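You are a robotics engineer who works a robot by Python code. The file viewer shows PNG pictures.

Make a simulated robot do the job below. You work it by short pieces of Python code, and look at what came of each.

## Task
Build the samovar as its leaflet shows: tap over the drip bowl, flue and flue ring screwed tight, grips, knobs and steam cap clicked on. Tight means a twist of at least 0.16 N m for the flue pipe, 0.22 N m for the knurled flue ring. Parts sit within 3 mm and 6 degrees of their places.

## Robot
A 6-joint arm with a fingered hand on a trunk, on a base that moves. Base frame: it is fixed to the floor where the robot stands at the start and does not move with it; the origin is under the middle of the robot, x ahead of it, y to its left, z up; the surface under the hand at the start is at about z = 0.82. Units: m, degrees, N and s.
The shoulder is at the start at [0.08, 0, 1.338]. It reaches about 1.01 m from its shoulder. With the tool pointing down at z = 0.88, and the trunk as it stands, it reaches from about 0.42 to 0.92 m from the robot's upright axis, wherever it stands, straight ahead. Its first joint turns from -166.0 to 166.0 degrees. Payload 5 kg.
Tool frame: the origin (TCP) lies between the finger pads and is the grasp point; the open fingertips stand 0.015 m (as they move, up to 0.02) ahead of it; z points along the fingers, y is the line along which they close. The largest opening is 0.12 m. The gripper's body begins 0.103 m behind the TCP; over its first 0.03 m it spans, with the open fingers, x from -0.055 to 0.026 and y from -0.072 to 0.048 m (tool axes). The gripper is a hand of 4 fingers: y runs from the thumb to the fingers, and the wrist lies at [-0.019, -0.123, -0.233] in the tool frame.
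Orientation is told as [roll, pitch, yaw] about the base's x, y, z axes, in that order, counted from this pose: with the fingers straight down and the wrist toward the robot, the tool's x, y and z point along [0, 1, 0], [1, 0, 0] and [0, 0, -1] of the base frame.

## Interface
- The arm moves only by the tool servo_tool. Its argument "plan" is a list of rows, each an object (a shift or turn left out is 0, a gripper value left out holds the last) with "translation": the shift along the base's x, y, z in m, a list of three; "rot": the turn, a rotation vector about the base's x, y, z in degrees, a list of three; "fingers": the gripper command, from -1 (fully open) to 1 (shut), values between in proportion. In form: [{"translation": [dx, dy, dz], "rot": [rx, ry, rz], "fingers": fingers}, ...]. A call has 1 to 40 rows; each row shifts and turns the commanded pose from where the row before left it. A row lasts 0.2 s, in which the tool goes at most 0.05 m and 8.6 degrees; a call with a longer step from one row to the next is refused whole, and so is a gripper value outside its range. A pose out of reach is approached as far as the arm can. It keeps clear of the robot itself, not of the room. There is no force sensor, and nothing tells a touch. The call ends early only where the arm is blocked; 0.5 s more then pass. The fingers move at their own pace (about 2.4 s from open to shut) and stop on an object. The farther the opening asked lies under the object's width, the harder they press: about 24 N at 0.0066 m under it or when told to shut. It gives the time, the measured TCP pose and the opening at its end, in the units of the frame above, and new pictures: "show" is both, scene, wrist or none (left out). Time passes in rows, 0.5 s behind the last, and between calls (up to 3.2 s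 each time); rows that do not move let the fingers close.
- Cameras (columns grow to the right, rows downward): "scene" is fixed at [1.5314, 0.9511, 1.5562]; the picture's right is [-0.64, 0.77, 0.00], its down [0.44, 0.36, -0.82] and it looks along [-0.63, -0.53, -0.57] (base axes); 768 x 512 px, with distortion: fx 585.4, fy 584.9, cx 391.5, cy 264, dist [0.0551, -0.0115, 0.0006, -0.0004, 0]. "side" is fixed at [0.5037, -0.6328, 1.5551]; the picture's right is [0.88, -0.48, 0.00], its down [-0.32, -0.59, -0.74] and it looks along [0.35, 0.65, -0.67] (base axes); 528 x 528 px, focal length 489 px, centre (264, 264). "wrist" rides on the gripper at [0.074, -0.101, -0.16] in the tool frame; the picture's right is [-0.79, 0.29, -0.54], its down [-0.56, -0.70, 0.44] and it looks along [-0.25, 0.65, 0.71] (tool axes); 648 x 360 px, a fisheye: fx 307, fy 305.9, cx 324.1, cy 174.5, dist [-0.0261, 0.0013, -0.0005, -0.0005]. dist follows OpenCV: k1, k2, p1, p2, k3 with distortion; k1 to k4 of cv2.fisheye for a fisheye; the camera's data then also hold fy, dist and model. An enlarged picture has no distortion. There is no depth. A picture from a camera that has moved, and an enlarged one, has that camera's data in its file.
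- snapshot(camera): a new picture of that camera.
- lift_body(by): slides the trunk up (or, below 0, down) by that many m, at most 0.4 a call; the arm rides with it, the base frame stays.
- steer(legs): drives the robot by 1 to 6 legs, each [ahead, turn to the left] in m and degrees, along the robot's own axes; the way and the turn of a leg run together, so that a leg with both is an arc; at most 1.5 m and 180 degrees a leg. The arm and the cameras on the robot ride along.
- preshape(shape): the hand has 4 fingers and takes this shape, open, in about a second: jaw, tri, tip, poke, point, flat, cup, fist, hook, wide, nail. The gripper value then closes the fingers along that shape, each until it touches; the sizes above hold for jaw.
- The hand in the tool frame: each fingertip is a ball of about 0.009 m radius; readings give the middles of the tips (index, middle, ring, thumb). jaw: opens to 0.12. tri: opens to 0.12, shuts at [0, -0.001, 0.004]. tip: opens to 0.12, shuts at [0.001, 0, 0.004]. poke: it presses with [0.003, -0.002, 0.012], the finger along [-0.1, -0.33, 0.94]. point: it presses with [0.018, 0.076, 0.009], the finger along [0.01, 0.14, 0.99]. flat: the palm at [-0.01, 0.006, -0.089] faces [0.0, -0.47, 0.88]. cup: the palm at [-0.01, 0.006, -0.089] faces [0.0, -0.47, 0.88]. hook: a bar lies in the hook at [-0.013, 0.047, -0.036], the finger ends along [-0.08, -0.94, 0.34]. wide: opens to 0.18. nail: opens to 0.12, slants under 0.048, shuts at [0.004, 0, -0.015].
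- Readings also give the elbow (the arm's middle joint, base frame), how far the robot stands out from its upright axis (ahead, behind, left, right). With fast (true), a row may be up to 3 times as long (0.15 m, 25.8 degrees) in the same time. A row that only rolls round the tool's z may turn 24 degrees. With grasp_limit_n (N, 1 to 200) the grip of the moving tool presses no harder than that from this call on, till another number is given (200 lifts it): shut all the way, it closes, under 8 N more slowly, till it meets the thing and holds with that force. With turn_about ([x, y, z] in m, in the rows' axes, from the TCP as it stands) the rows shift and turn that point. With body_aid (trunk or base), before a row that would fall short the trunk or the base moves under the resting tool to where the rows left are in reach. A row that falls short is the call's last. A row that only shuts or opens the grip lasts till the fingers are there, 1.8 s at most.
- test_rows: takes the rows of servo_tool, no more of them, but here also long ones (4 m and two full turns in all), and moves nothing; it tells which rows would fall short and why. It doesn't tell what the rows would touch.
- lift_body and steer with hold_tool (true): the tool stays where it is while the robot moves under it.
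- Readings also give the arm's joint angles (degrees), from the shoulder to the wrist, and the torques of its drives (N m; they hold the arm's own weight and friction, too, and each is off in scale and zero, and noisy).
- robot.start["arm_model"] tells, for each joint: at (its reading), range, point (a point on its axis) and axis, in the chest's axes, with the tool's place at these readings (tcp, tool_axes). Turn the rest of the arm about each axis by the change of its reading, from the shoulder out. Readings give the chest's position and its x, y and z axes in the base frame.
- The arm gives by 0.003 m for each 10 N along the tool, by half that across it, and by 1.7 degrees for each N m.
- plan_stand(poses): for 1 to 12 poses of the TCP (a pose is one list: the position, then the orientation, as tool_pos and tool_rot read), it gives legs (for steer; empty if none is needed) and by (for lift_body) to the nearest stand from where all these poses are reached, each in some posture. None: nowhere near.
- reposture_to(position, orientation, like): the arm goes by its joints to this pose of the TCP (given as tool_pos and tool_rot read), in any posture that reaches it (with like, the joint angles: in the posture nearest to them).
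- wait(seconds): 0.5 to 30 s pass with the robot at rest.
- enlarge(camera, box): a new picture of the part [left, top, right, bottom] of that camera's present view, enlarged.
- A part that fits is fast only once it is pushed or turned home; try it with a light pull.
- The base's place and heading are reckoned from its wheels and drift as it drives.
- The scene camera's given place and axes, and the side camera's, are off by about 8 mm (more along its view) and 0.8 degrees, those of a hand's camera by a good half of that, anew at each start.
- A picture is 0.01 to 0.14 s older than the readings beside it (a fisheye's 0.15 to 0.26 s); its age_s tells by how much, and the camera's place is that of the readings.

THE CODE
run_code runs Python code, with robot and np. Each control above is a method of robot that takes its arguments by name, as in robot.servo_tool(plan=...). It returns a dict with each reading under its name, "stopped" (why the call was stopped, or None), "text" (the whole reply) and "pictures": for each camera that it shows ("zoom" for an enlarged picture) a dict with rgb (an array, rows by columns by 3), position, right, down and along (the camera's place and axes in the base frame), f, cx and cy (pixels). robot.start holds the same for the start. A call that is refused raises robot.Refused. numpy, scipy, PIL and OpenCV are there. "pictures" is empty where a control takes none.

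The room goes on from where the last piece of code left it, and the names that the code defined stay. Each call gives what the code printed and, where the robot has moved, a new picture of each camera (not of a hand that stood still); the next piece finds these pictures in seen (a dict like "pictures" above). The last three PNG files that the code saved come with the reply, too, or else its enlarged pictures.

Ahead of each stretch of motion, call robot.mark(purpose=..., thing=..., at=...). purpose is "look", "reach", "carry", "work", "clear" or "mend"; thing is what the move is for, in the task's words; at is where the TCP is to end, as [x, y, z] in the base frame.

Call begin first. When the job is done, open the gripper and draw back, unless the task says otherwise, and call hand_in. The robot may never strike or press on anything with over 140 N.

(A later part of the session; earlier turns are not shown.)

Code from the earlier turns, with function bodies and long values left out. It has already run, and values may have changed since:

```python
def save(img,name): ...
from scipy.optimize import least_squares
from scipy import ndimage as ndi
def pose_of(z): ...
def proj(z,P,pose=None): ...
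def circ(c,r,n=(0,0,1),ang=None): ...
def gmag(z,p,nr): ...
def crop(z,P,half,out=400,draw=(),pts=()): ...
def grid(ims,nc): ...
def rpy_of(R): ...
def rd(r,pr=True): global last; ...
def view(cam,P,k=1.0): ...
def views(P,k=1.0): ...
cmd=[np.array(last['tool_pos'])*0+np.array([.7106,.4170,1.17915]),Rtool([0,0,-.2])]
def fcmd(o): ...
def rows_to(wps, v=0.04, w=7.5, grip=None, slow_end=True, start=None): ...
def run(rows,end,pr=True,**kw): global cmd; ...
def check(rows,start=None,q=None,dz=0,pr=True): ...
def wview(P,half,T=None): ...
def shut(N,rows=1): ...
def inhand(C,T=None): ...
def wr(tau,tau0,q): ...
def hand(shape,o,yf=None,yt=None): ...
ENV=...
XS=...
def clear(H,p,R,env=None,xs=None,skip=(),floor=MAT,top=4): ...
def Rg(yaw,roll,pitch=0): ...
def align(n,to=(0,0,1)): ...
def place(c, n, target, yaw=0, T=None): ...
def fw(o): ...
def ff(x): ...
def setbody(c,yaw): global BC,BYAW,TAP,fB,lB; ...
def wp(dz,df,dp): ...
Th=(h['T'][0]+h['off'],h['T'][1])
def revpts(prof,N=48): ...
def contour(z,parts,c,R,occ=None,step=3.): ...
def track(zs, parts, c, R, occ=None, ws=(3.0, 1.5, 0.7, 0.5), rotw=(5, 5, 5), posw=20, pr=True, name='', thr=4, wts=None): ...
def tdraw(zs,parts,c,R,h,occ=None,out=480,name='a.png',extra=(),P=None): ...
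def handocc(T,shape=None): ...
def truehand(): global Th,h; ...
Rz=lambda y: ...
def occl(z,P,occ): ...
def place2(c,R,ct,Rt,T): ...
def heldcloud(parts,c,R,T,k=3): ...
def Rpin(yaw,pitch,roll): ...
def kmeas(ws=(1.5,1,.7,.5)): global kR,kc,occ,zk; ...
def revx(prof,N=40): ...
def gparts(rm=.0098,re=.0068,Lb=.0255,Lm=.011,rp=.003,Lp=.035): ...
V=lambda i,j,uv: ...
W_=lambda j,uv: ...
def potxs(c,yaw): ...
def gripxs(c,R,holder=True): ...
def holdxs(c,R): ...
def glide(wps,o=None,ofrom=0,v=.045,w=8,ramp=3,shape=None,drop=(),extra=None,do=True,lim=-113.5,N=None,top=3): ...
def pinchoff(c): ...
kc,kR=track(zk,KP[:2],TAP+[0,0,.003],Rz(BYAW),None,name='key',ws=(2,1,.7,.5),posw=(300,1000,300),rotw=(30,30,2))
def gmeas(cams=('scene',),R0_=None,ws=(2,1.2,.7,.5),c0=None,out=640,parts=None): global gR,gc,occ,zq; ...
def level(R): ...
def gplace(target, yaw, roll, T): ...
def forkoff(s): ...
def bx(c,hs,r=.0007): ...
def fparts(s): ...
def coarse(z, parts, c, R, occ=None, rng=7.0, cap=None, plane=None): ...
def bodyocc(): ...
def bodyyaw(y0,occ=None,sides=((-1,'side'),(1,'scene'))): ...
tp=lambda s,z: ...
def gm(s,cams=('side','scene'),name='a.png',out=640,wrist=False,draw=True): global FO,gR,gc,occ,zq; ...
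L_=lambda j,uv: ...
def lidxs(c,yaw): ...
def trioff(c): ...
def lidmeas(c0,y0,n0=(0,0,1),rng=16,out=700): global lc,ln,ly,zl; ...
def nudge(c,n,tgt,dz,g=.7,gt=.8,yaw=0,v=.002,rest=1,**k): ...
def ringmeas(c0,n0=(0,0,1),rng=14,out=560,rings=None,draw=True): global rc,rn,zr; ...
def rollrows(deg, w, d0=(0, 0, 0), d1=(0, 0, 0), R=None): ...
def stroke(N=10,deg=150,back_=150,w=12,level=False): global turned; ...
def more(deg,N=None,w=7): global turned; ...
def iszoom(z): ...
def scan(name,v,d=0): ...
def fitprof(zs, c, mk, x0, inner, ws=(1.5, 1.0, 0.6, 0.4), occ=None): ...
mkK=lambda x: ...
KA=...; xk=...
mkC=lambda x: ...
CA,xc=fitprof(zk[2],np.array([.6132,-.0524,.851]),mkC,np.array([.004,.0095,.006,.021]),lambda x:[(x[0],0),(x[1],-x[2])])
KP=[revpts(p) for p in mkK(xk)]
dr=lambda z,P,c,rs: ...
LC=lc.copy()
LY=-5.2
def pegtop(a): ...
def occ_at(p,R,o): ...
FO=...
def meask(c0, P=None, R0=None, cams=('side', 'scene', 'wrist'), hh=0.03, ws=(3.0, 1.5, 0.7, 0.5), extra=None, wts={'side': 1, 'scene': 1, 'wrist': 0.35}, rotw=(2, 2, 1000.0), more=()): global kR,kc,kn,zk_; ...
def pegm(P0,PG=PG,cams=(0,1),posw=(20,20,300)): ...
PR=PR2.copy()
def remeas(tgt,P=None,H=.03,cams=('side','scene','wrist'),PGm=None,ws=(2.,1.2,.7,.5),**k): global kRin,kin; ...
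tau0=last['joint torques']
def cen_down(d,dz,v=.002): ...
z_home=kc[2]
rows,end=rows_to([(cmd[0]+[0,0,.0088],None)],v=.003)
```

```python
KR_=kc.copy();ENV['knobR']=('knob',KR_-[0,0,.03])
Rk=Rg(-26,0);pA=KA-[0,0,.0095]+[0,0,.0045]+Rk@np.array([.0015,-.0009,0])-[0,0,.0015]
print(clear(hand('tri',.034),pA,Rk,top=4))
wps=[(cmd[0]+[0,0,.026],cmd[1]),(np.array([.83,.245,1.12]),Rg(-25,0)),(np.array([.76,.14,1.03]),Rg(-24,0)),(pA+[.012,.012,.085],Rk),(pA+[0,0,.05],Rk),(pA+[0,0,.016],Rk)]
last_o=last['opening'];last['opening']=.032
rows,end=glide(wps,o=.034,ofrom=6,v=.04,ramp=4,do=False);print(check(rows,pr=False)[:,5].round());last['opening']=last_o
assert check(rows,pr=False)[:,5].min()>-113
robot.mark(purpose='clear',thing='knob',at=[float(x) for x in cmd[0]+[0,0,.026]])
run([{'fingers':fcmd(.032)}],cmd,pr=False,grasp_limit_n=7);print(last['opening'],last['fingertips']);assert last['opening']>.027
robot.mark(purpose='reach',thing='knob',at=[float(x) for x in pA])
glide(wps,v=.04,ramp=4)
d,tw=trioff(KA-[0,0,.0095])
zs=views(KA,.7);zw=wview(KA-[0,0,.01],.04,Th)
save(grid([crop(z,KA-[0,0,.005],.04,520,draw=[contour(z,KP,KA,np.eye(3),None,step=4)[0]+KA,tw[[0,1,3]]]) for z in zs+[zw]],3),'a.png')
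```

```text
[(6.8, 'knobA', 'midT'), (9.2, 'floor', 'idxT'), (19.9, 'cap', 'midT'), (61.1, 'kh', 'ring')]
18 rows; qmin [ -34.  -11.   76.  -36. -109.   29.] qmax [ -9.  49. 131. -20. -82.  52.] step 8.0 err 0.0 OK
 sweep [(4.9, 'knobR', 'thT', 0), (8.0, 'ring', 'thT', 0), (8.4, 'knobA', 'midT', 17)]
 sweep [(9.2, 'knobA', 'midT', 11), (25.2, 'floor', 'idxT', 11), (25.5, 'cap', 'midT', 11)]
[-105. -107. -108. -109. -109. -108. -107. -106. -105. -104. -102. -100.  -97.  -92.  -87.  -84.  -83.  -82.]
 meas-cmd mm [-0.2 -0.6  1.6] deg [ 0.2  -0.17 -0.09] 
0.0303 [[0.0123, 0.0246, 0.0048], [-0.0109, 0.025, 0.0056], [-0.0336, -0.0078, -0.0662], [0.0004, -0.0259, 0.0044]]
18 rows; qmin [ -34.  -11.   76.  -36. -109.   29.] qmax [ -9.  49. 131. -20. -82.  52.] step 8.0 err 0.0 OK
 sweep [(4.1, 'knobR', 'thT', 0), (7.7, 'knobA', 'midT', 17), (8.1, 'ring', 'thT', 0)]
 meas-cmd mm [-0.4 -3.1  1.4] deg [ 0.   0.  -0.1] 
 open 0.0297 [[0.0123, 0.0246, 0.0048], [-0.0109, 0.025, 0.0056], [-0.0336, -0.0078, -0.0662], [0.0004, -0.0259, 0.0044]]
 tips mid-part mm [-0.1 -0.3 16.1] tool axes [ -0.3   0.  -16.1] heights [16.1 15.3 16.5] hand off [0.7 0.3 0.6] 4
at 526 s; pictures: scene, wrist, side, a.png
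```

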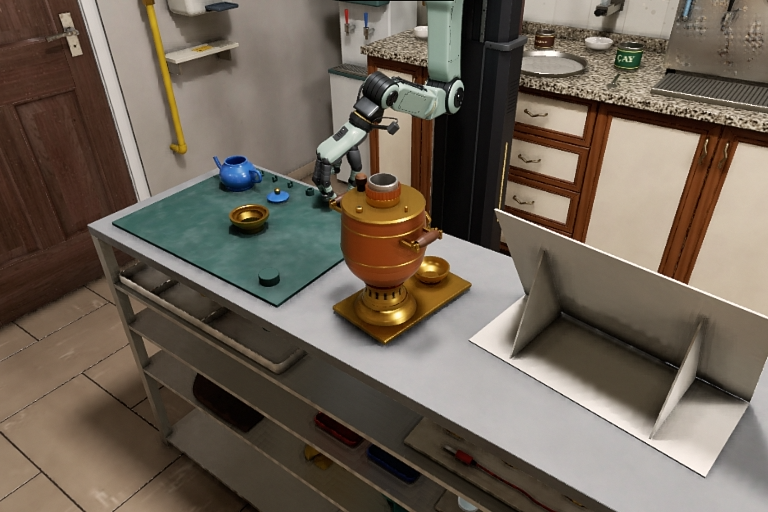

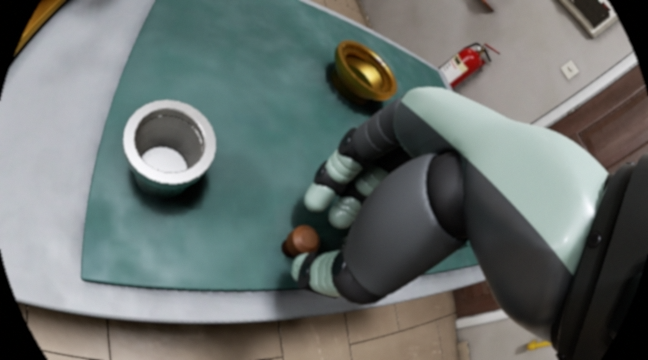

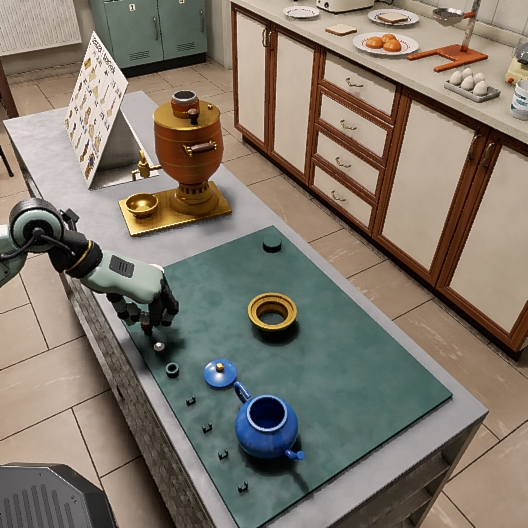

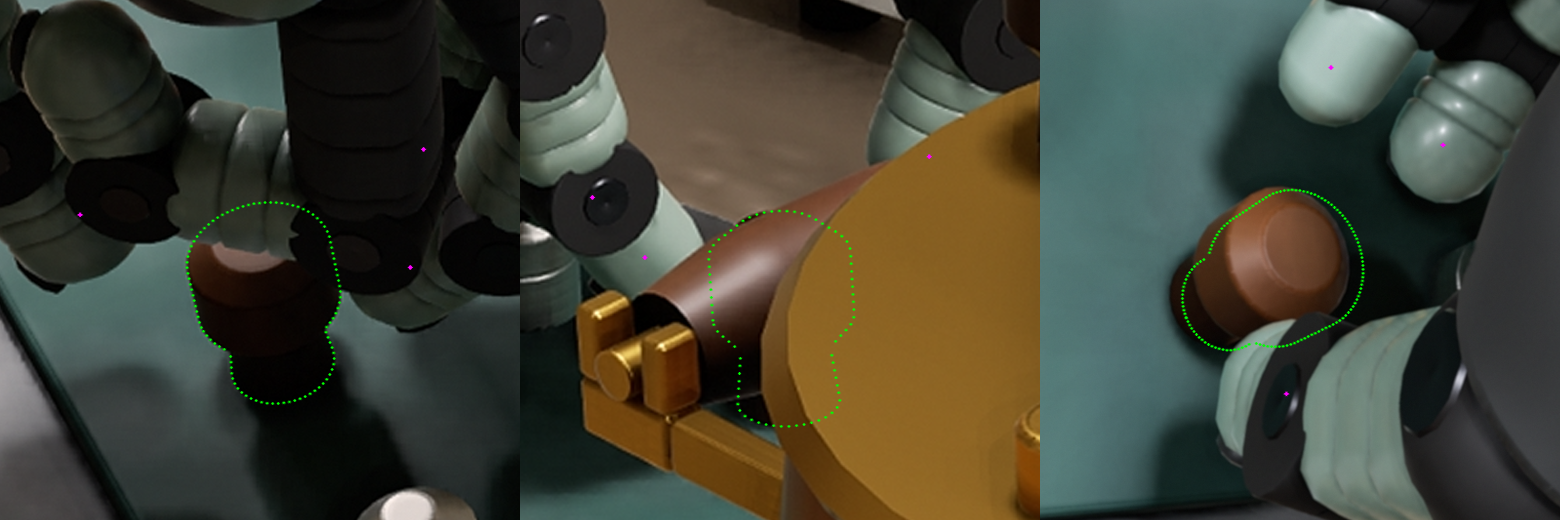

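```python
dd=cmd[1]@np.array([.0011,-.0013,0])+[0,0,-.0158]
rows,end=rows_to([(cmd[0]+dd*[1,1,.45],None),(cmd[0]+dd,None)],v=.008)
run(rows,end,pr=False)
d,tw=trioff(KA-[0,0,.0095])
assert abs(d[2])<.002 and np.hypot(*d[:2])<.0035
shut(7);assert .008<last['opening']<.018
PL=pegtop(90)
robot.mark(purpose='carry',thing='knob',at=[float(x) for x in PL+[0,0,.016]])
rows,end=rows_to([(cmd[0]+[0,0,.02],None)],v=.008);run(rows+[{}],end,pr=False);print(last['opening'],last['fingertips'])
meask(KA+[0,0,.02],cams=('side','scene','wrist'),wts={'side':1,'scene':1,'wrist':.7})
```

```text
meas-cmd mm [ 0.2 -2.   1.1] deg [ 0.   0.  -0.1] 
 tips mid-part mm [-1.4  3.1  0.6] tool axes [ 2.1 -2.6 -0.6] heights [ 0.6 -0.2  1. ] hand off [-0.5  1.   1.2] 4
t 528.7 pos [0.6097, 0.0036, 0.8539] rot [0.0, 0.0, -26.1] open 0.0115 stop None 
 q [-8.5, -12.0, 0.0, 123.3, -20.2, -80.1, 32.3] tau [-0.94, 9.0, 0.64, 8.93, -0.79, 0.99, 0.2] chest [0.1293, -0.0001, 1.4059] 
 tips [[0.0112, 0.0139, 0.0047], [-0.0112, 0.0155, 0.0052], [-0.0336, -0.0078, -0.0662], [-0.0002, -0.0193, 0.0038]]
 meas-cmd mm [ 0.3 -2.   1. ] deg [ 0.   0.  -0.1] 
 meas-cmd mm [ 0.8 -1.5  1.7] deg [ 0.   0.  -0.1] 
0.0114 [[0.0112, 0.0139, 0.0047], [-0.0112, 0.0165, 0.0047], [-0.0336, -0.0059, -0.0751], [0.0005, -0.0178, 0.0043]]
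  part [0.6091 0.0037 0.879 ] tilt [2.27 0.89] yaw -0.02 inl [(48, 53), (52, 64), (72, 74)]
  in hand [-0.4  0.7 -4.6] axis in hand [1.8 1.6] open 0.0114
at 530 s; pictures: scene, wrist, side, a.png
```

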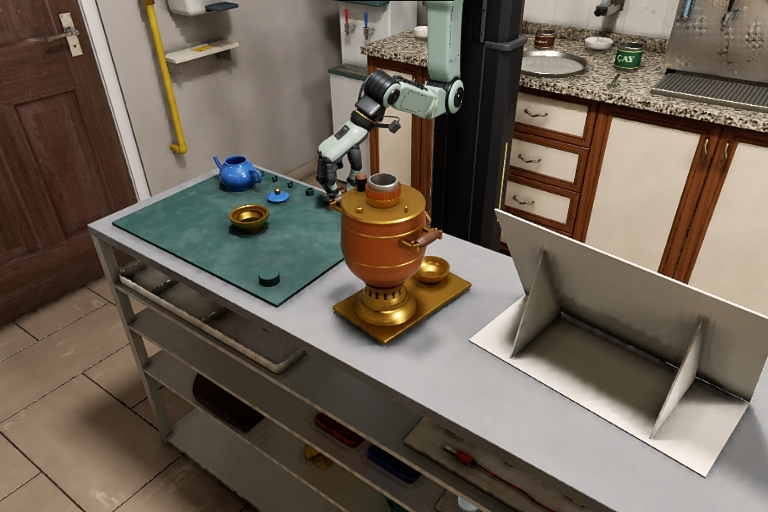

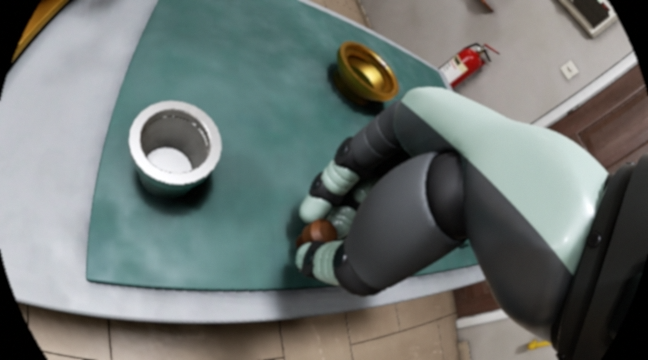

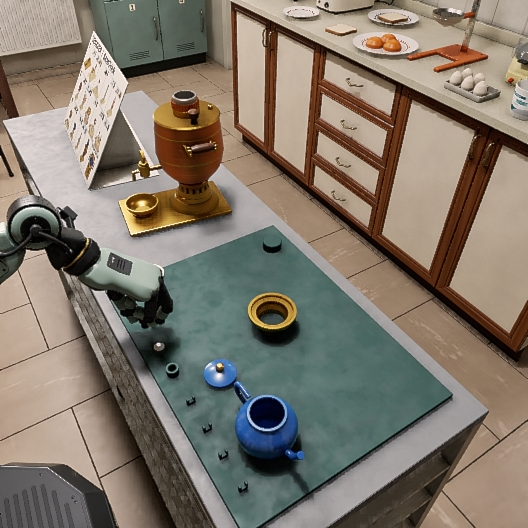

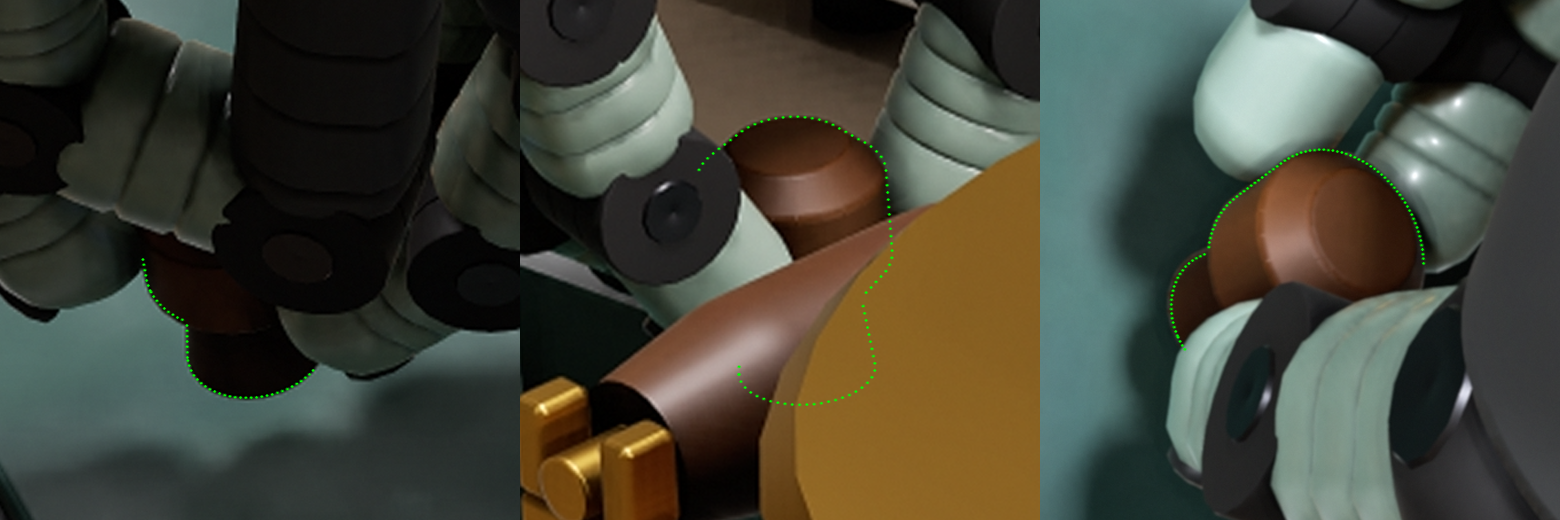

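```python
kin=inhand(kc,Th);kRin=Th[1].T@kR
PG=[revpts([(.0022,0),(.003,-.0008),(.003,-.0094)],32)];VG=[revpts([(.0048,0),(.006,-.0012),(.006,-.0094)],32)]
zv=views(pegtop(0),.5);VT,_=track(zv,VG,pegtop(0)+[0,0,.0004],np.eye(3),FO,rotw=(1e3,1e3,1e3),posw=(20,20,100),ws=(1.5,.8,.5),name='vent')
zp=view('scene',PL,.5);PL0=np.r_[2*LC[:2]-KR_[:2],VT[2]];PL,_=track([zp],PG,PL0,np.eye(3),FO,rotw=(1e3,1e3,1e3),posw=(300,300,3000),ws=(1.5,.8,.5),name='left peg');print(PL0,pegtop(90),pegtop(0),(PL+KR_)/2,np.linalg.norm((PL-KR_)[:2])/2)
save(grid([crop(z,VT,.018,460,draw=[contour(z,VG,VT,np.eye(3),None,step=3)[0]+VT]) for z in zv]+[crop(zp,PL,.018,460,draw=[contour(zp,PG,PL,np.eye(3),None,step=3)[0]+PL])],3),'a.png')
n_=kn*[.4,.4,1];n_/=np.linalg.norm(n_)
p1,R1=place(kc,n_,PL+[0,0,.036],yaw=9,T=(Th[0],cmd[1]));print(p1,rpy_of(R1))
held=heldcloud(KP,kc,kR,Th);ENV.pop('knobA',None)
wps=[(cmd[0]+[.005,.003,.06],cmd[1]),(np.array([.71,.19,1.04]),Rg(-15,0)),(np.array([.785,.335,1.14]),Rg(-10,0)),(np.array([.835,.405,1.15]),Rg(-14,0)),(p1+[0,.002,.02],R1),(p1,R1)]
rows,end=glide(wps,v=.035,ramp=4,extra=held,do=False,top=5);print(check(rows,pr=False)[:,5].round())
```

```text
vent [0.9115 0.3503 1.0791] tilt [0. 0.] yaw 0.0 inl [(57, 67), (48, 63)]
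  left peg [0.8609 0.4111 1.0791] tilt [ 0. -0.] yaw -0.0 inl [(47, 49)]
[0.861  0.411  1.0791] [0.8608 0.4109 1.0788] [0.9112 0.3504 1.0788] [0.8557 0.3555 1.0895] 0.055881493790184
[0.8604 0.4118 1.1105] [  0.718   -0.6596 -17.0041]
22 rows; qmin [ -40.  -11.   63.  -30. -111.   28.] qmax [ -9.  57. 132. -20. -84.  48.] step 9.0 err 0.0 OK
 sweep [(6.3, 'ring', 'midT', 21), (8.9, 'pegs', 'held', 21), (9.2, 'flue', 'midT', 21), (15.4, 'lid', 'held', 21), (20.3, 'body', 'held', 21)]
[ -84.  -88.  -93.  -97. -100. -103. -105. -107. -108. -109. -110. -111. -111. -111. -110. -108. -105. -101.  -98.  -95.  -95.  -94.]
at 530 s; pictures: a.png
```

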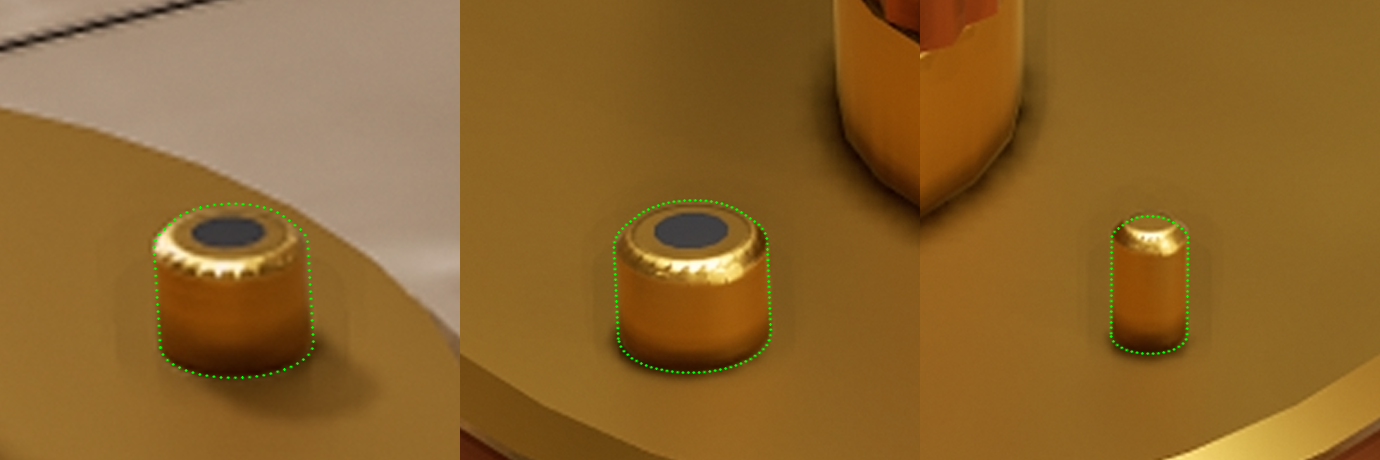

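```python
glide(wps,v=.035,ramp=4,extra=held)
remeas(PL,ws=(3.,1.5,.7,.5),more=[circ(PL,.003,np.array([0,0,1.]))[::4]])
```

```text
22 rows; qmin [ -40.  -11.   63.  -30. -111.   28.] qmax [ -9.  57. 132. -20. -84.  48.] step 9.0 err 0.0 OK
 sweep [(6.3, 'ring', 'midT', 21), (8.9, 'pegs', 'held', 21), (9.2, 'flue', 'midT', 21)]
 meas-cmd mm [ 1.  -2.8  1.2] deg [ 0.04 -0.16 -0.39] 
 open 0.0121 [[0.0105, 0.0136, 0.004], [-0.0112, 0.0165, 0.0047], [-0.0332, -0.0059, -0.0776], [-0.0016, -0.0176, 0.0031]]
  part [0.8604 0.4077 1.1165] tilt [-0.44 -1.03] yaw -0.01 inl [(53, 67), (103, 105), (68, 68)]
  in hand [-1.6  0.5 -4.1] axis in hand [-0.3  0.7] open 0.0121
  base - peg top [-0.28 -2.86  7.38] tau [-0.1, 40.82, 0.48, 8.05, -1.01, 0.94, 0.18]
at 535 s; pictures: scene, wrist, side, a.png
```

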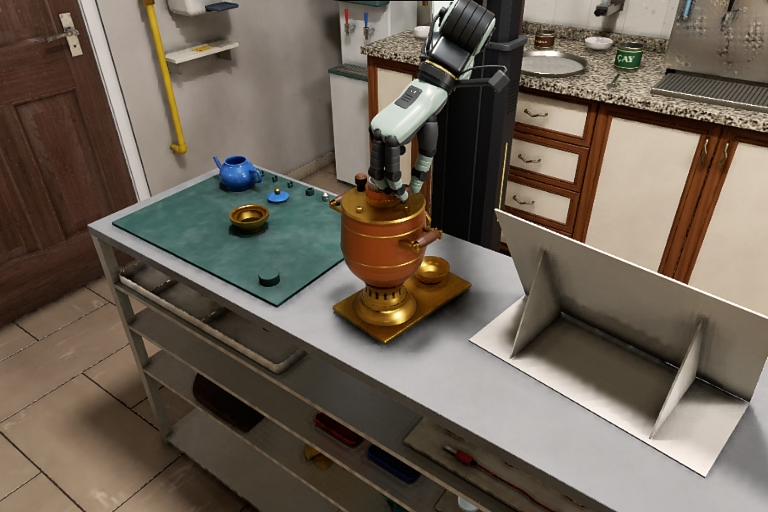

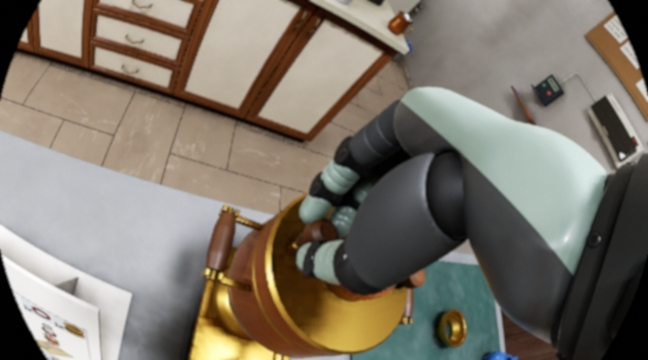

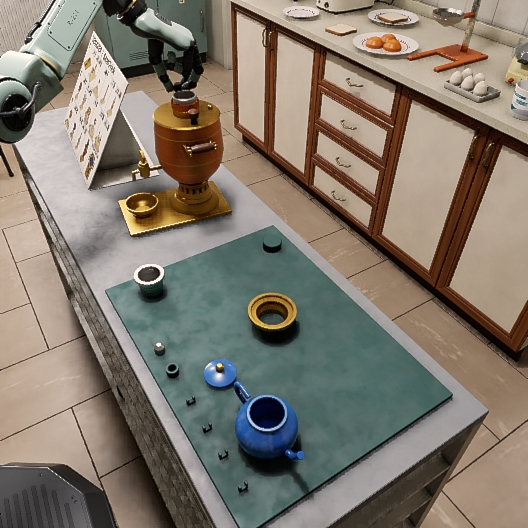

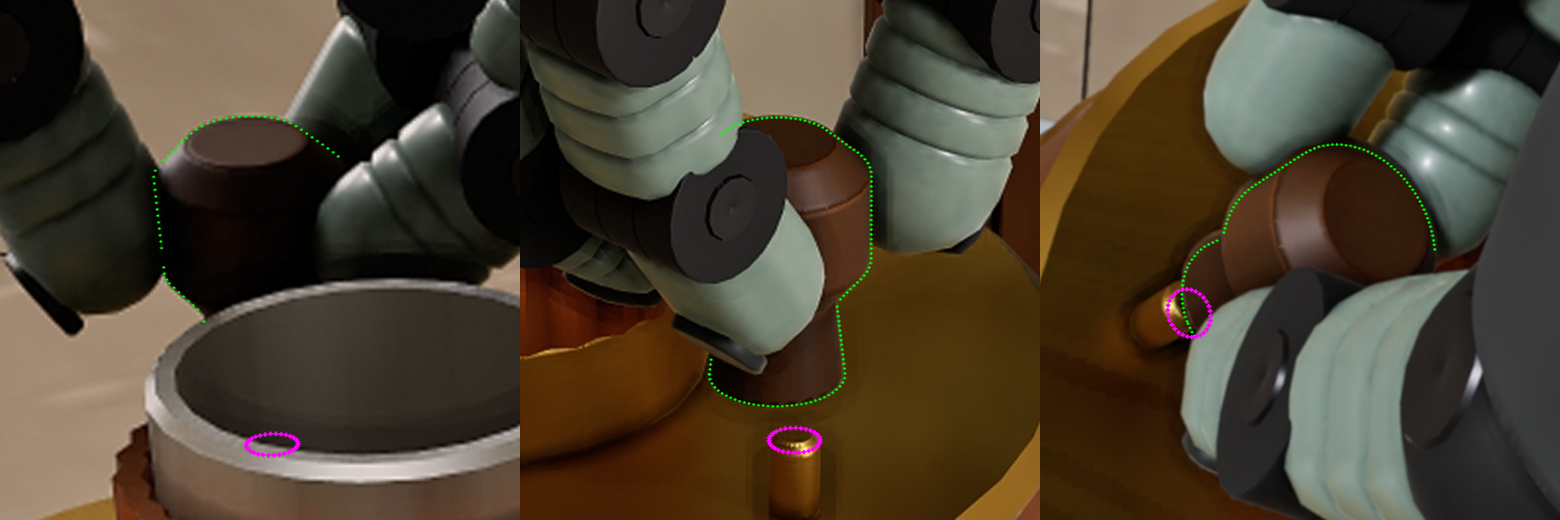

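```python
def fine(P,rings,H,tgt,cams=(0,1),ws=(1.,.6,.45),hh=.024,tiltw=3):
    # outline plus inner rings, fixed cameras only
    global kc,kn,kR,kin,kRin
    oc=np.vstack([handocc(Th),FO,XS['pegs']]);zs=[zk_[i] for i in cams];x=np.r_[kc,kn[:2]/50];x0=x.copy()
    RR_=lambda x:align(np.r_[x[3:]*50,np.sqrt(1-((x[3:]*50)**2).sum())]).T
    for w in ws:
        R=RR_(x);it=[]
        for z in zs:
            sc=z['f']/((x[:3]-pose_of(z)[0])@pose_of(z)[1][:,2])*1e-3;X,nr=contour(z,P,x[:3],R,oc,step=2)
            for rg in rings:
                a=np.linspace(0,2*np.pi,int(rg[0]*1e3*sc*2.5),endpoint=False);Y=np.c_[rg[0]*np.cos(a),rg[0]*np.sin(a),np.full(len(a),rg[1])];Y2=np.c_[rg[0]*np.cos(a+.01),rg[0]*np.sin(a+.01),np.full(len(a),rg[1])]
                t=proj(z,Y2@R.T+x[:3])-proj(z,Y@R.T+x[:3]);t/=np.linalg.norm(t,axis=1)[:,None];v=(pose_of(z)[0]-x[:3])@R
                ok=~occl(z,Y@R.T+x[:3],oc)&((Y[:,:2]@v[:2]>0) if len(rg)>2 else True);X=np.r_[X,Y[ok]];nr=np.r_[nr,np.c_[t[:,1],-t[:,0]][ok]]
            p=proj(z,X@R.T+x[:3]);s=np.arange(-max(1.5,w*sc),max(1.5,w*sc)+.01,.25);g=ndi.gaussian_filter1d(gmag(z,p[:,None]+nr[:,None]*s[None,:,None],nr[:,None]),2,axis=1,mode='nearest');i=(g*np.exp(-.5*(s/(s[-1]*1.2))**2)).argmax(1)
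            ok=(i>0)&(i<len(s)-1)&(g.max(1)>3);it.append((z,X[ok],nr[ok],(p+nr*s[i][:,None])[ok],sc))
        f=lambda y:np.concatenate([((proj(z,X@RR_(y).T+y[:3])-q)*nr).sum(1)/sc for z,X,nr,q,sc in it]+[(y[:3]-x0[:3])*50,(y[3:]-x0[3:])*50*tiltw])
        s_=least_squares(f,x,x_scale=1e-3,loss='cauchy',f_scale=max(.15,w/4));x=s_.x
    kc=x[:3];kR=RR_(x);kn=kR[:,2];kin=inhand(kc,Th);kRin=Th[1].T@kR
    print('  fine',kc,'tilt',np.round(np.degrees(kn[:2]),1),'base - peg top',np.round((kc-kn*H-tgt)*1e3,2),[len(i[1]) for i in it],(np.abs(s_.fun)<.25).sum())
    save(grid([crop(z,kc-[0,0,H*.6],hh,640,draw=[X[::2]@kR.T+kc,circ(tgt,.003,np.array([0,0,1.]))[::4]]) for z,X,nr,q,sc in it],len(it)),'a.png')
KRG=[(xk[0],0),(xk[1],-xk[2],'near')]
fine(KP,KRG,.03,PL)
```

```text
fine [0.8605 0.4078 1.1165] tilt [ 0.4 -0.4] base - peg top [-0.65 -3.15  7.42] [227, 330] 484
at 535 s; pictures: a.png
```

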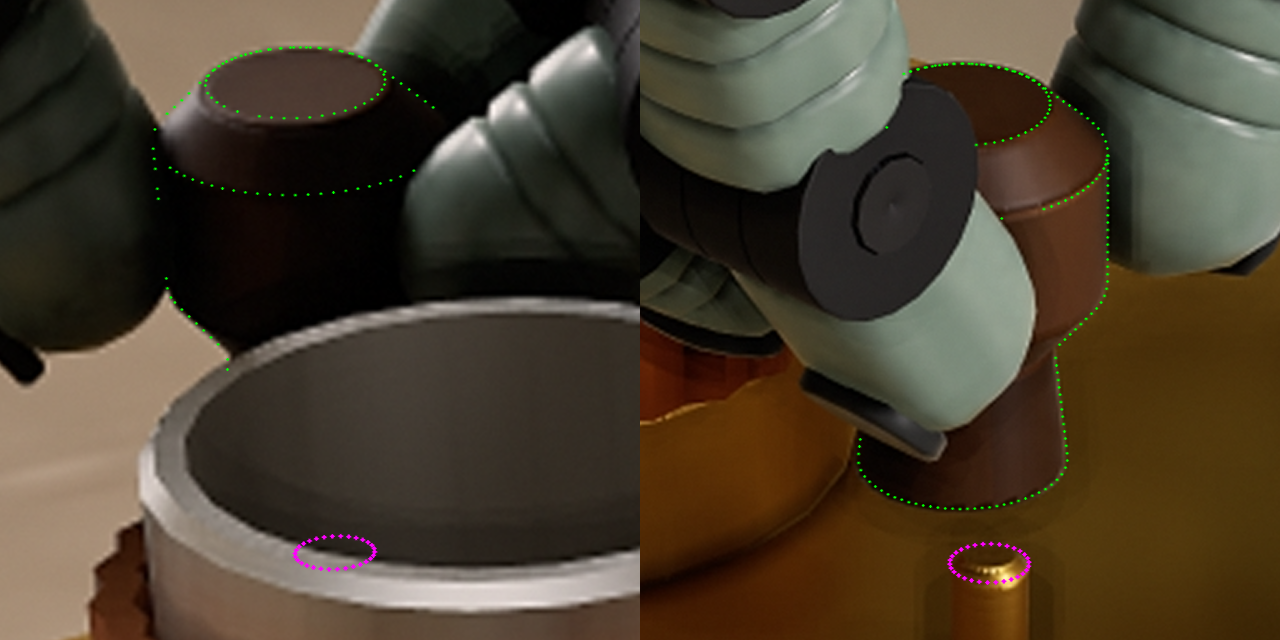

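```python
nudge(kc-kn*.03,kn,PL,-.0054,g=.8,gt=0,v=.004);remeas(PL,cams=('side','scene'));fine(KP,KRG,.03,PL)
```

```text
meas-cmd mm [ 1.5 -1.9  1.1] deg [ 0.04 -0.16 -0.39] 
  part [0.8609 0.4106 1.1107] tilt [-1.17 -2.93] yaw -0.05 inl [(53, 61), (100, 102)]
  in hand [-1.9  0.9 -4.1] axis in hand [-2.3  0.6] open 0.012
  base - peg top [0.6  0.99 1.64] tau [0.02, 41.05, 0.96, 9.22, -1.07, 0.88, 0.11]
  fine [0.8612 0.4108 1.1107] tilt [ 0.2 -1.8] base - peg top [0.18 0.64 1.62] [223, 334] 494
at 536 s; pictures: scene, wrist, side, a.png
```

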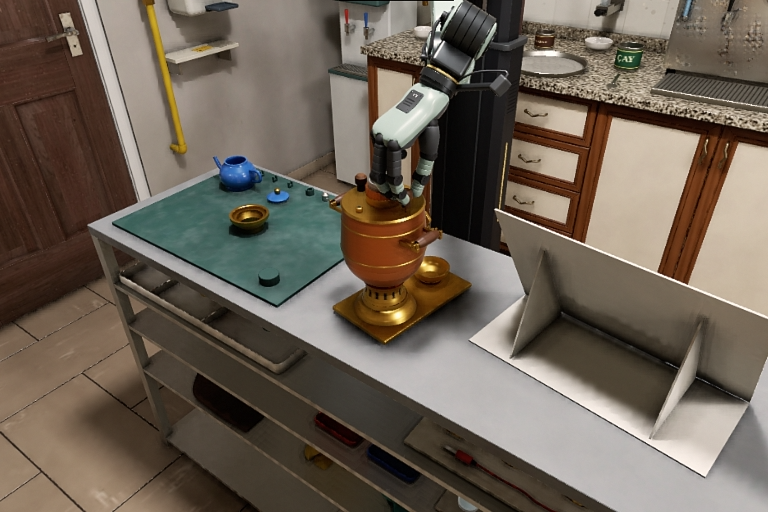

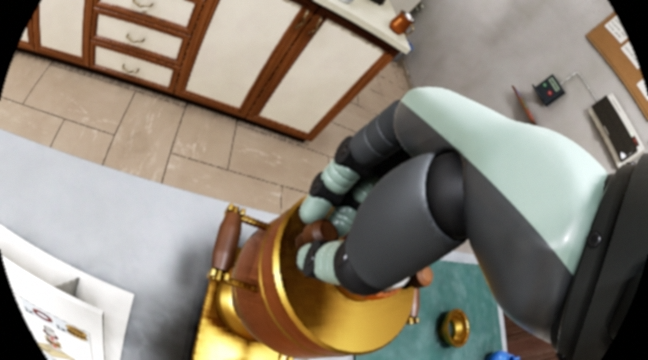

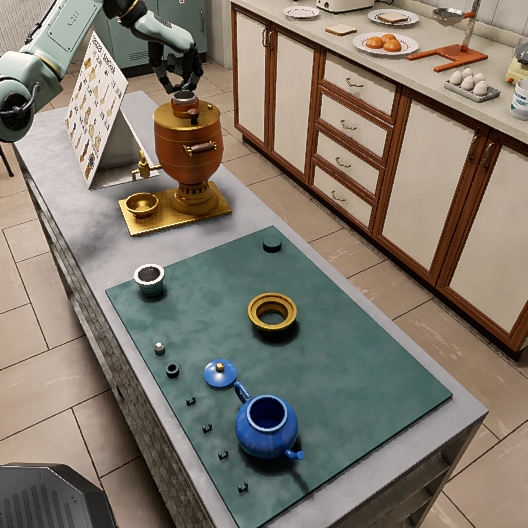

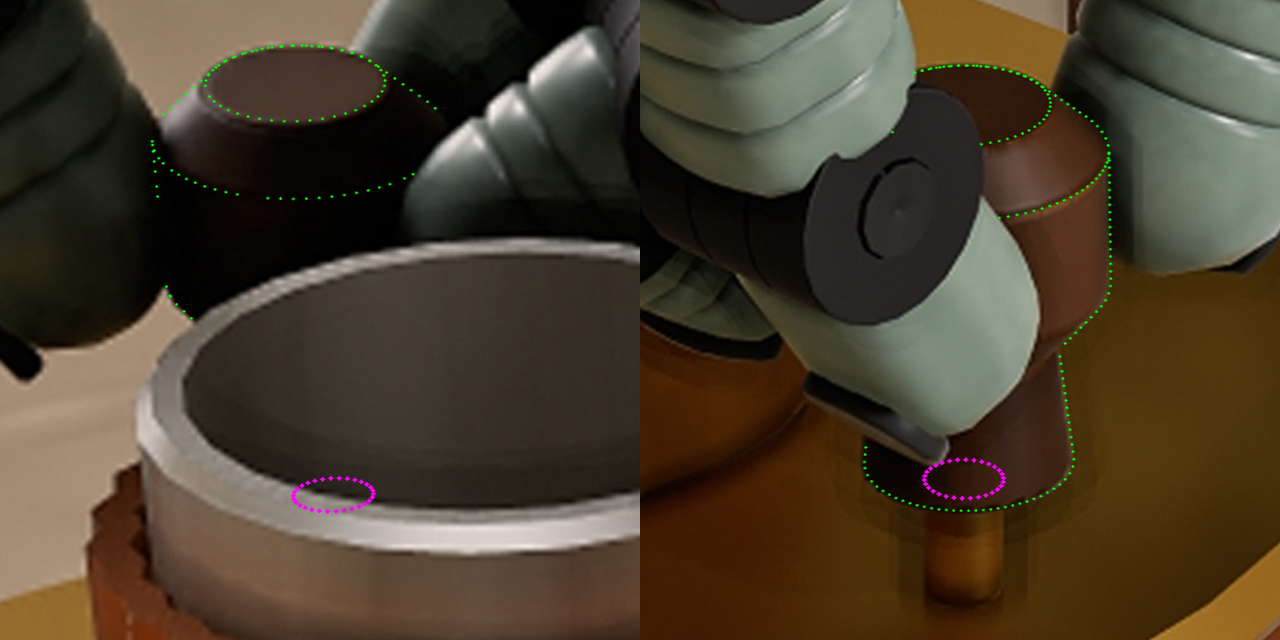

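```python
tau0=last['joint torques']
rows,end=rows_to([(cmd[0]+[-.0001,-.0003,-.0054],None)],v=.002);run(rows+[{}],end,pr=False)
remeas(PL,cams=('side','scene'));fine(KP,KRG,.03,PL);print(np.round(wr(last['joint torques'],tau0,last['joint angles'])[0],1))
```

```text
meas-cmd mm [ 0.7 -0.8  2.9] deg [ 0.04 -0.16 -0.39] 
  part [0.861  0.4112 1.1053] tilt [-0.23 -1.5 ] yaw -0.01 inl [(43, 51), (93, 104)]
  in hand [-2.7  0.6 -3.8] axis in hand [-0.7  1. ] open 0.012
  base - peg top [ 0.16  0.86 -3.79] tau [-0.22, 41.21, 1.06, 8.6, -0.84, 0.88, 0.24]
  fine [0.8612 0.4115 1.1053] tilt [ 0.7 -0.3] base - peg top [-0.17  0.53 -3.83] [208, 325] 456
[ 0.7  1.2 -0.6 -0.   0.2 -0.2]
at 537 s; pictures: scene, wrist, side, a.png
```

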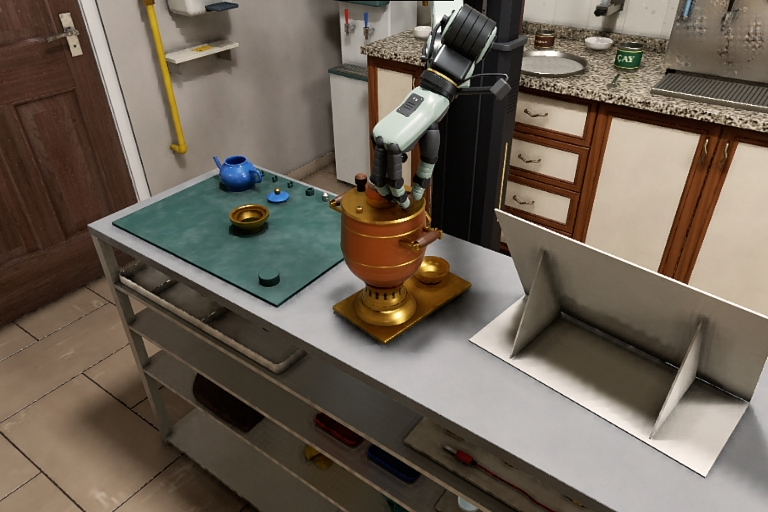

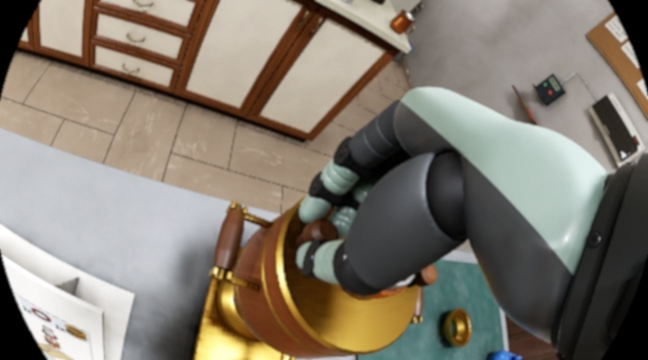

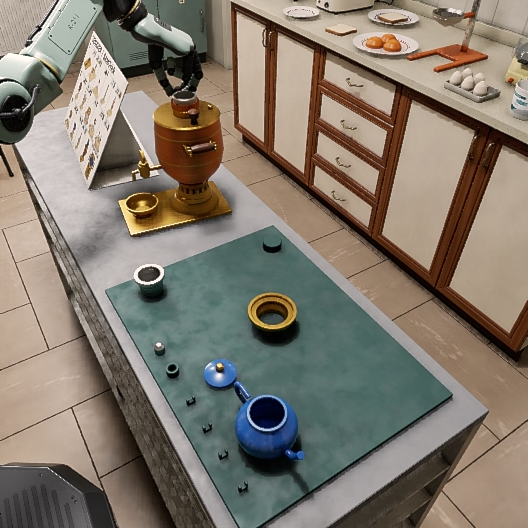

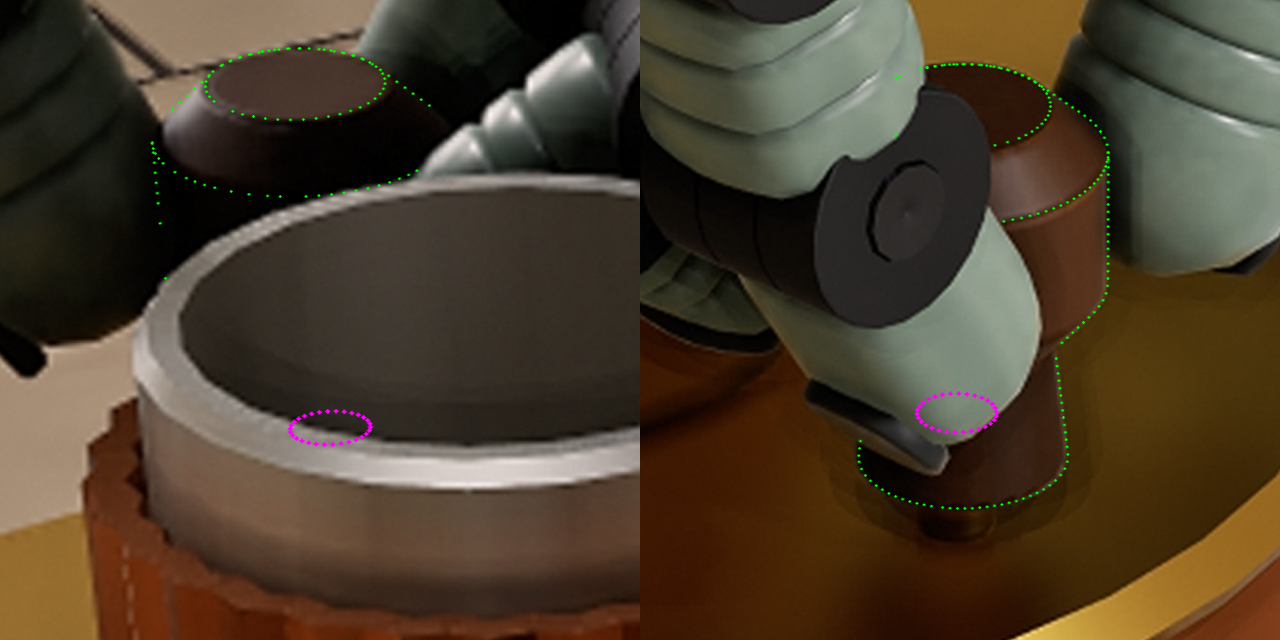

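```python
robot.mark(purpose='work',thing='knob',at=[float(x) for x in cmd[0]-[0,0,.0055]])
rows,end=rows_to([(cmd[0]+[-.0002,-.0004,-.0118],None)],v=.003);run(rows+[{}],end,pr=False,grasp_limit_n=14)
remeas(PL,cams=('side','scene'),ws=(4.,2.,1.2,.7,.5));fine(KP,KRG,.03,PL);W=wr(last['joint torques'],tau0,last['joint angles'])[0];print(np.round(W,1),last['fingertips'])
z_home=kc[2]
if z_home<1.1005 and W[2]<-7:
    rows,end=rows_to([(cmd[0]+[0,0,.0095],None)],v=.003);run(rows+[{}],end,pr=False,grasp_limit_n=3)
    remeas(PL,cams=('side','scene'),ws=(4.,2.,1.2,.7,.5));fine(KP,KRG,.03,PL);print(np.round(wr(last['joint torques'],tau0,last['joint angles'])[0],1),'rose',round((kc[2]-z_home)*1e3,2),last['fingertips'])
```

```text
meas-cmd mm [ 0.5 -1.1  6.7] deg [ 0.14 -0.5  -0.49] 
  part [0.8601 0.4108 1.0965] tilt [16.09 13.67] yaw -1.97 inl [(21, 32), (72, 86)]
  in hand [-1.4  0.4 -1.8] axis in hand [18.8 12.3] open 0.0104
  base - peg top [ -9.27  -7.46 -10.43] tau [-0.78, 32.63, 0.71, 6.3, -0.29, 0.36, 0.08]
  fine [0.8605 0.4111 1.0965] tilt [17.  14.4] base - peg top [ -9.39  -7.54 -10.25] [108, 215] 260
[ -0.5   0.6 -10.2   0.   -0.5   0. ] [[0.0122, 0.0124, 0.0051], [-0.0117, 0.0143, 0.0042], [-0.0323, -0.005, -0.0769], [-0.0003, -0.016, 0.0029]]
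 meas-cmd mm [ 0.8 -0.9 -1.3] deg [-0.06 -0.13 -0.4 ] 
  part [0.8663 0.4157 1.0977] tilt [27.93 22.4 ] yaw -7.24 inl [(24, 37), (49, 63)]
  in hand [ 4.8  4.5 -0.2] axis in hand [30.3 20.6] open 0.0114
  base - peg top [-9.26 -7.19 -4.83] tau [-0.46, 44.93, 0.67, 9.15, -1.15, 1.29, 0.3]
  fine [0.8664 0.4157 1.0976] tilt [28.8 22.2] base - peg top [-9.55 -7.11 -4.68] [112, 175] 213
[ 2.   2.6  2.9 -0.3  0.4 -0.4] rose 1.12 [[0.0114, 0.0127, 0.0055], [-0.0122, 0.0163, 0.0057], [-0.0332, -0.0071, -0.0718], [0.0001, -0.0183, 0.0042]]
at 540 s; pictures: scene, wrist, side, a.png
```

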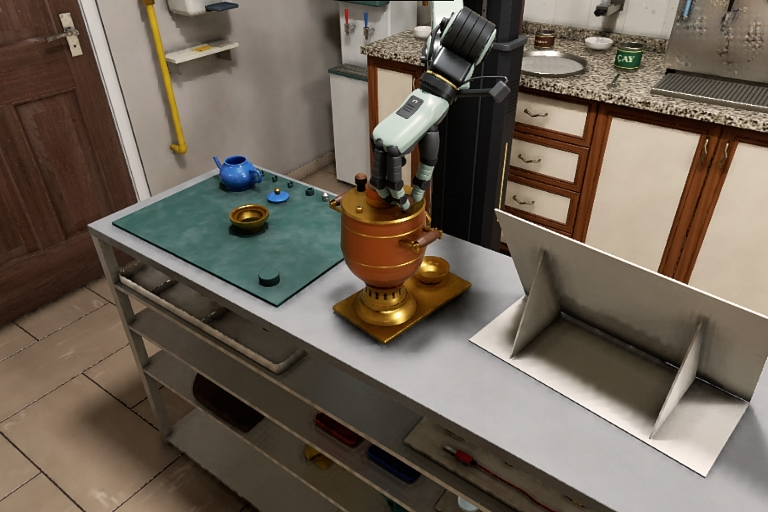

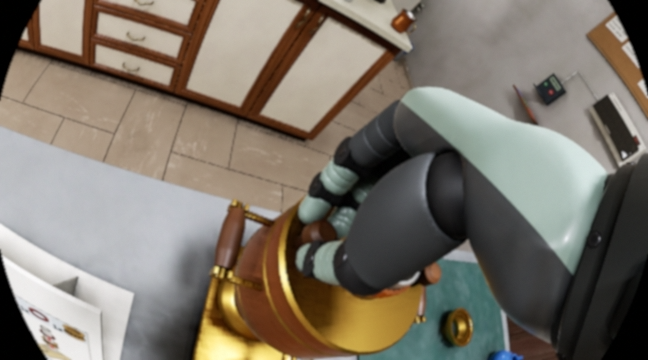

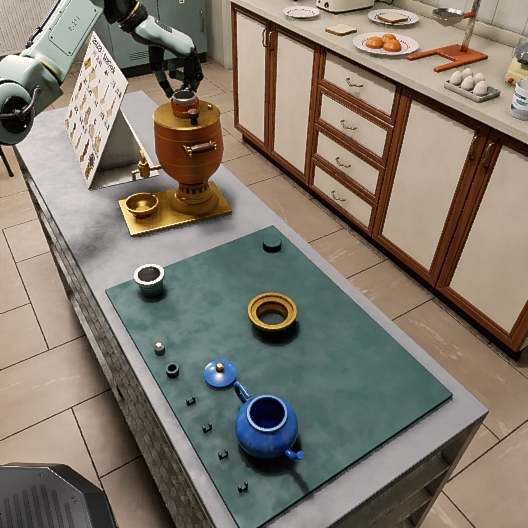

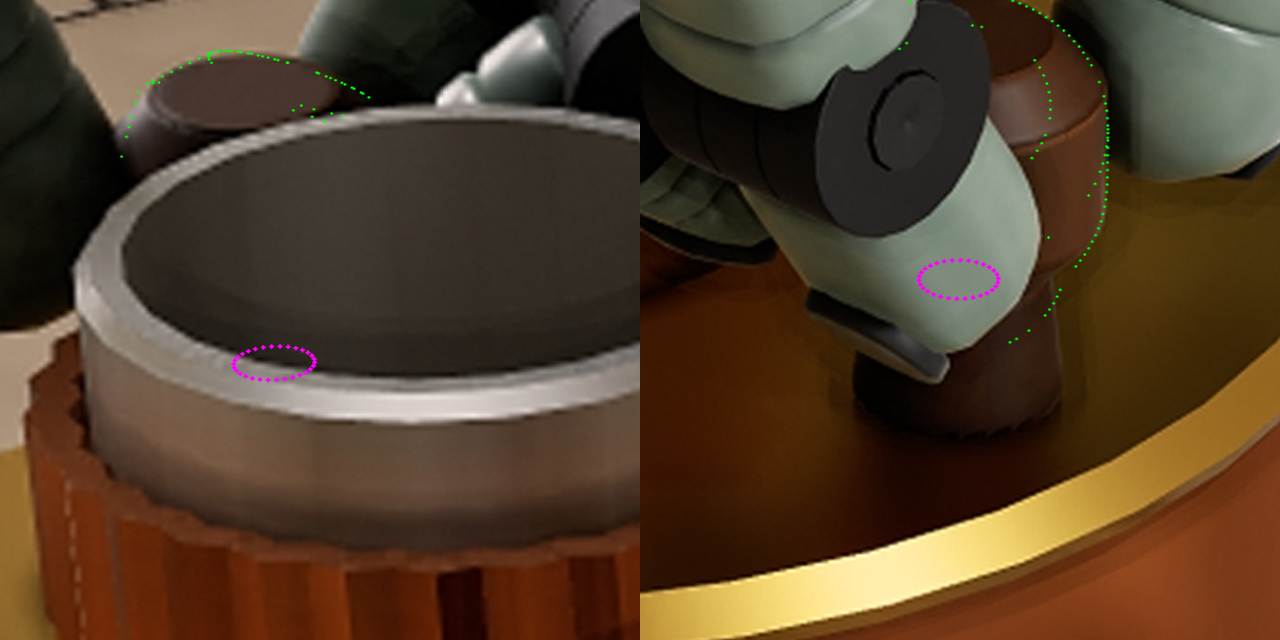

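```python
kc=np.r_[PL[:2],1.1000];kn=np.array([0,0,1.]);kR=np.eye(3)
fine(KP,KRG,.03,PL,tiltw=10)
```

```text
fine [0.8606 0.4112 1.0998] tilt [-0.9 -0.3] base - peg top [ 0.14  0.21 -9.25] [168, 329] 440
at 540 s; pictures: a.png
```

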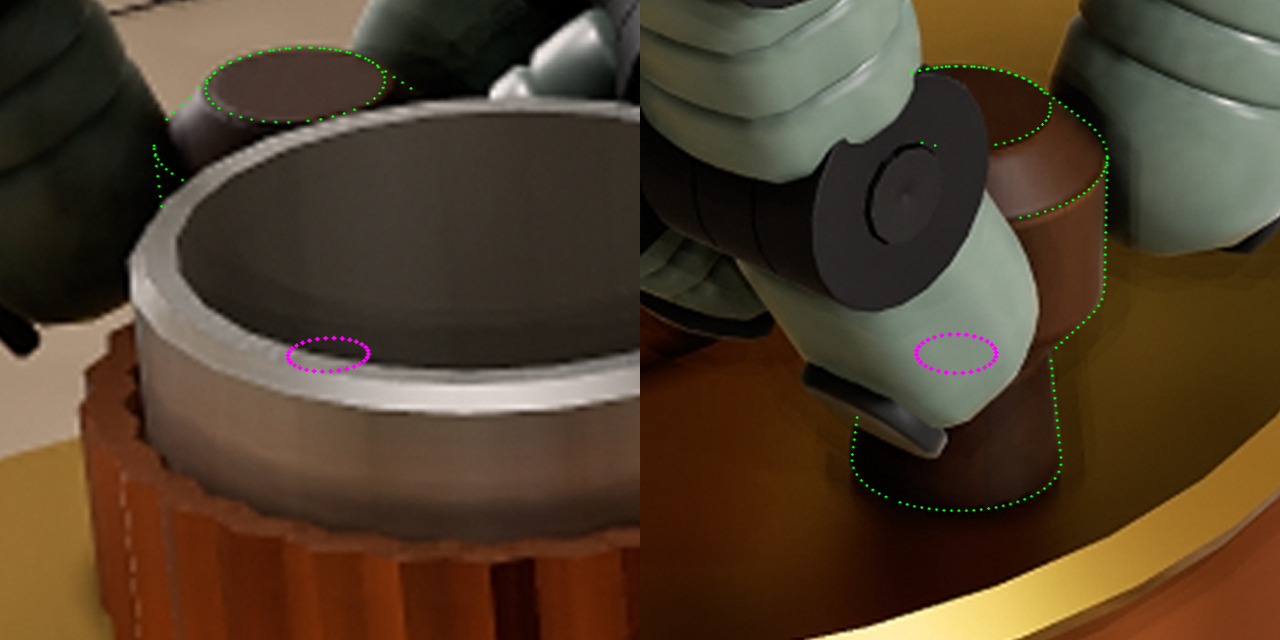

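```python
KL_=kc.copy();ENV['knobL']=('knob',KL_-[0,0,.03]);XS['pegs']=lidxs(LC,LY)[4:]
Rk=Rg(-38,0);CG=CA-[0,0,.022-.0124];pC=CG+[0,0,.0045]+Rk@np.array([.0015,-.0018,0])-[0,0,.0012]
print(clear(hand('tri',.03),pC,Rk,top=4))
wps=[(cmd[0]+[0,0,.036],cmd[1]),(np.array([.80,.36,1.14]),Rg(-12,0)),(np.array([.74,.22,1.07]),Rg(-15,0)),(np.array([.66,.03,.97]),Rg(-30,0)),(pC+[0,0,.05],Rk),(pC+[0,0,.018],Rk)]
last_o=last['opening'];last['opening']=.03
rows,end=glide(wps,v=.04,ramp=4,do=False,top=5);print(check(rows,pr=False)[:,5].round());last['opening']=last_o
assert check(rows,pr=False)[:,5].min()>-113
```

```text
[(1.2, 'floor', 'idxT'), (5.6, 'cap', 'midT'), (11.5, 'kh', 'mid'), (49.1, 'tlid', 'mid')]
21 rows; qmin [ -40.  -10.   62.  -30. -110.   29.] qmax [ -2.  56. 129. -23. -83.  48.] step 11.0 err 0.0 OK
 sweep [(4.8, 'knobL', 'thT', 0), (7.0, 'flue', 'midT', 2), (8.0, 'ring', 'midT', 0), (10.7, 'cap', 'midT', 20), (12.4, 'lid', 'midT', 0)]
[ -94.  -96. -100. -105. -108. -109. -110. -110. -110. -110. -109. -108. -106. -104. -101.  -97.  -92.  -89.  -85.  -84.  -83.]
at 540 s; pictures: none, as the robot has not moved
```

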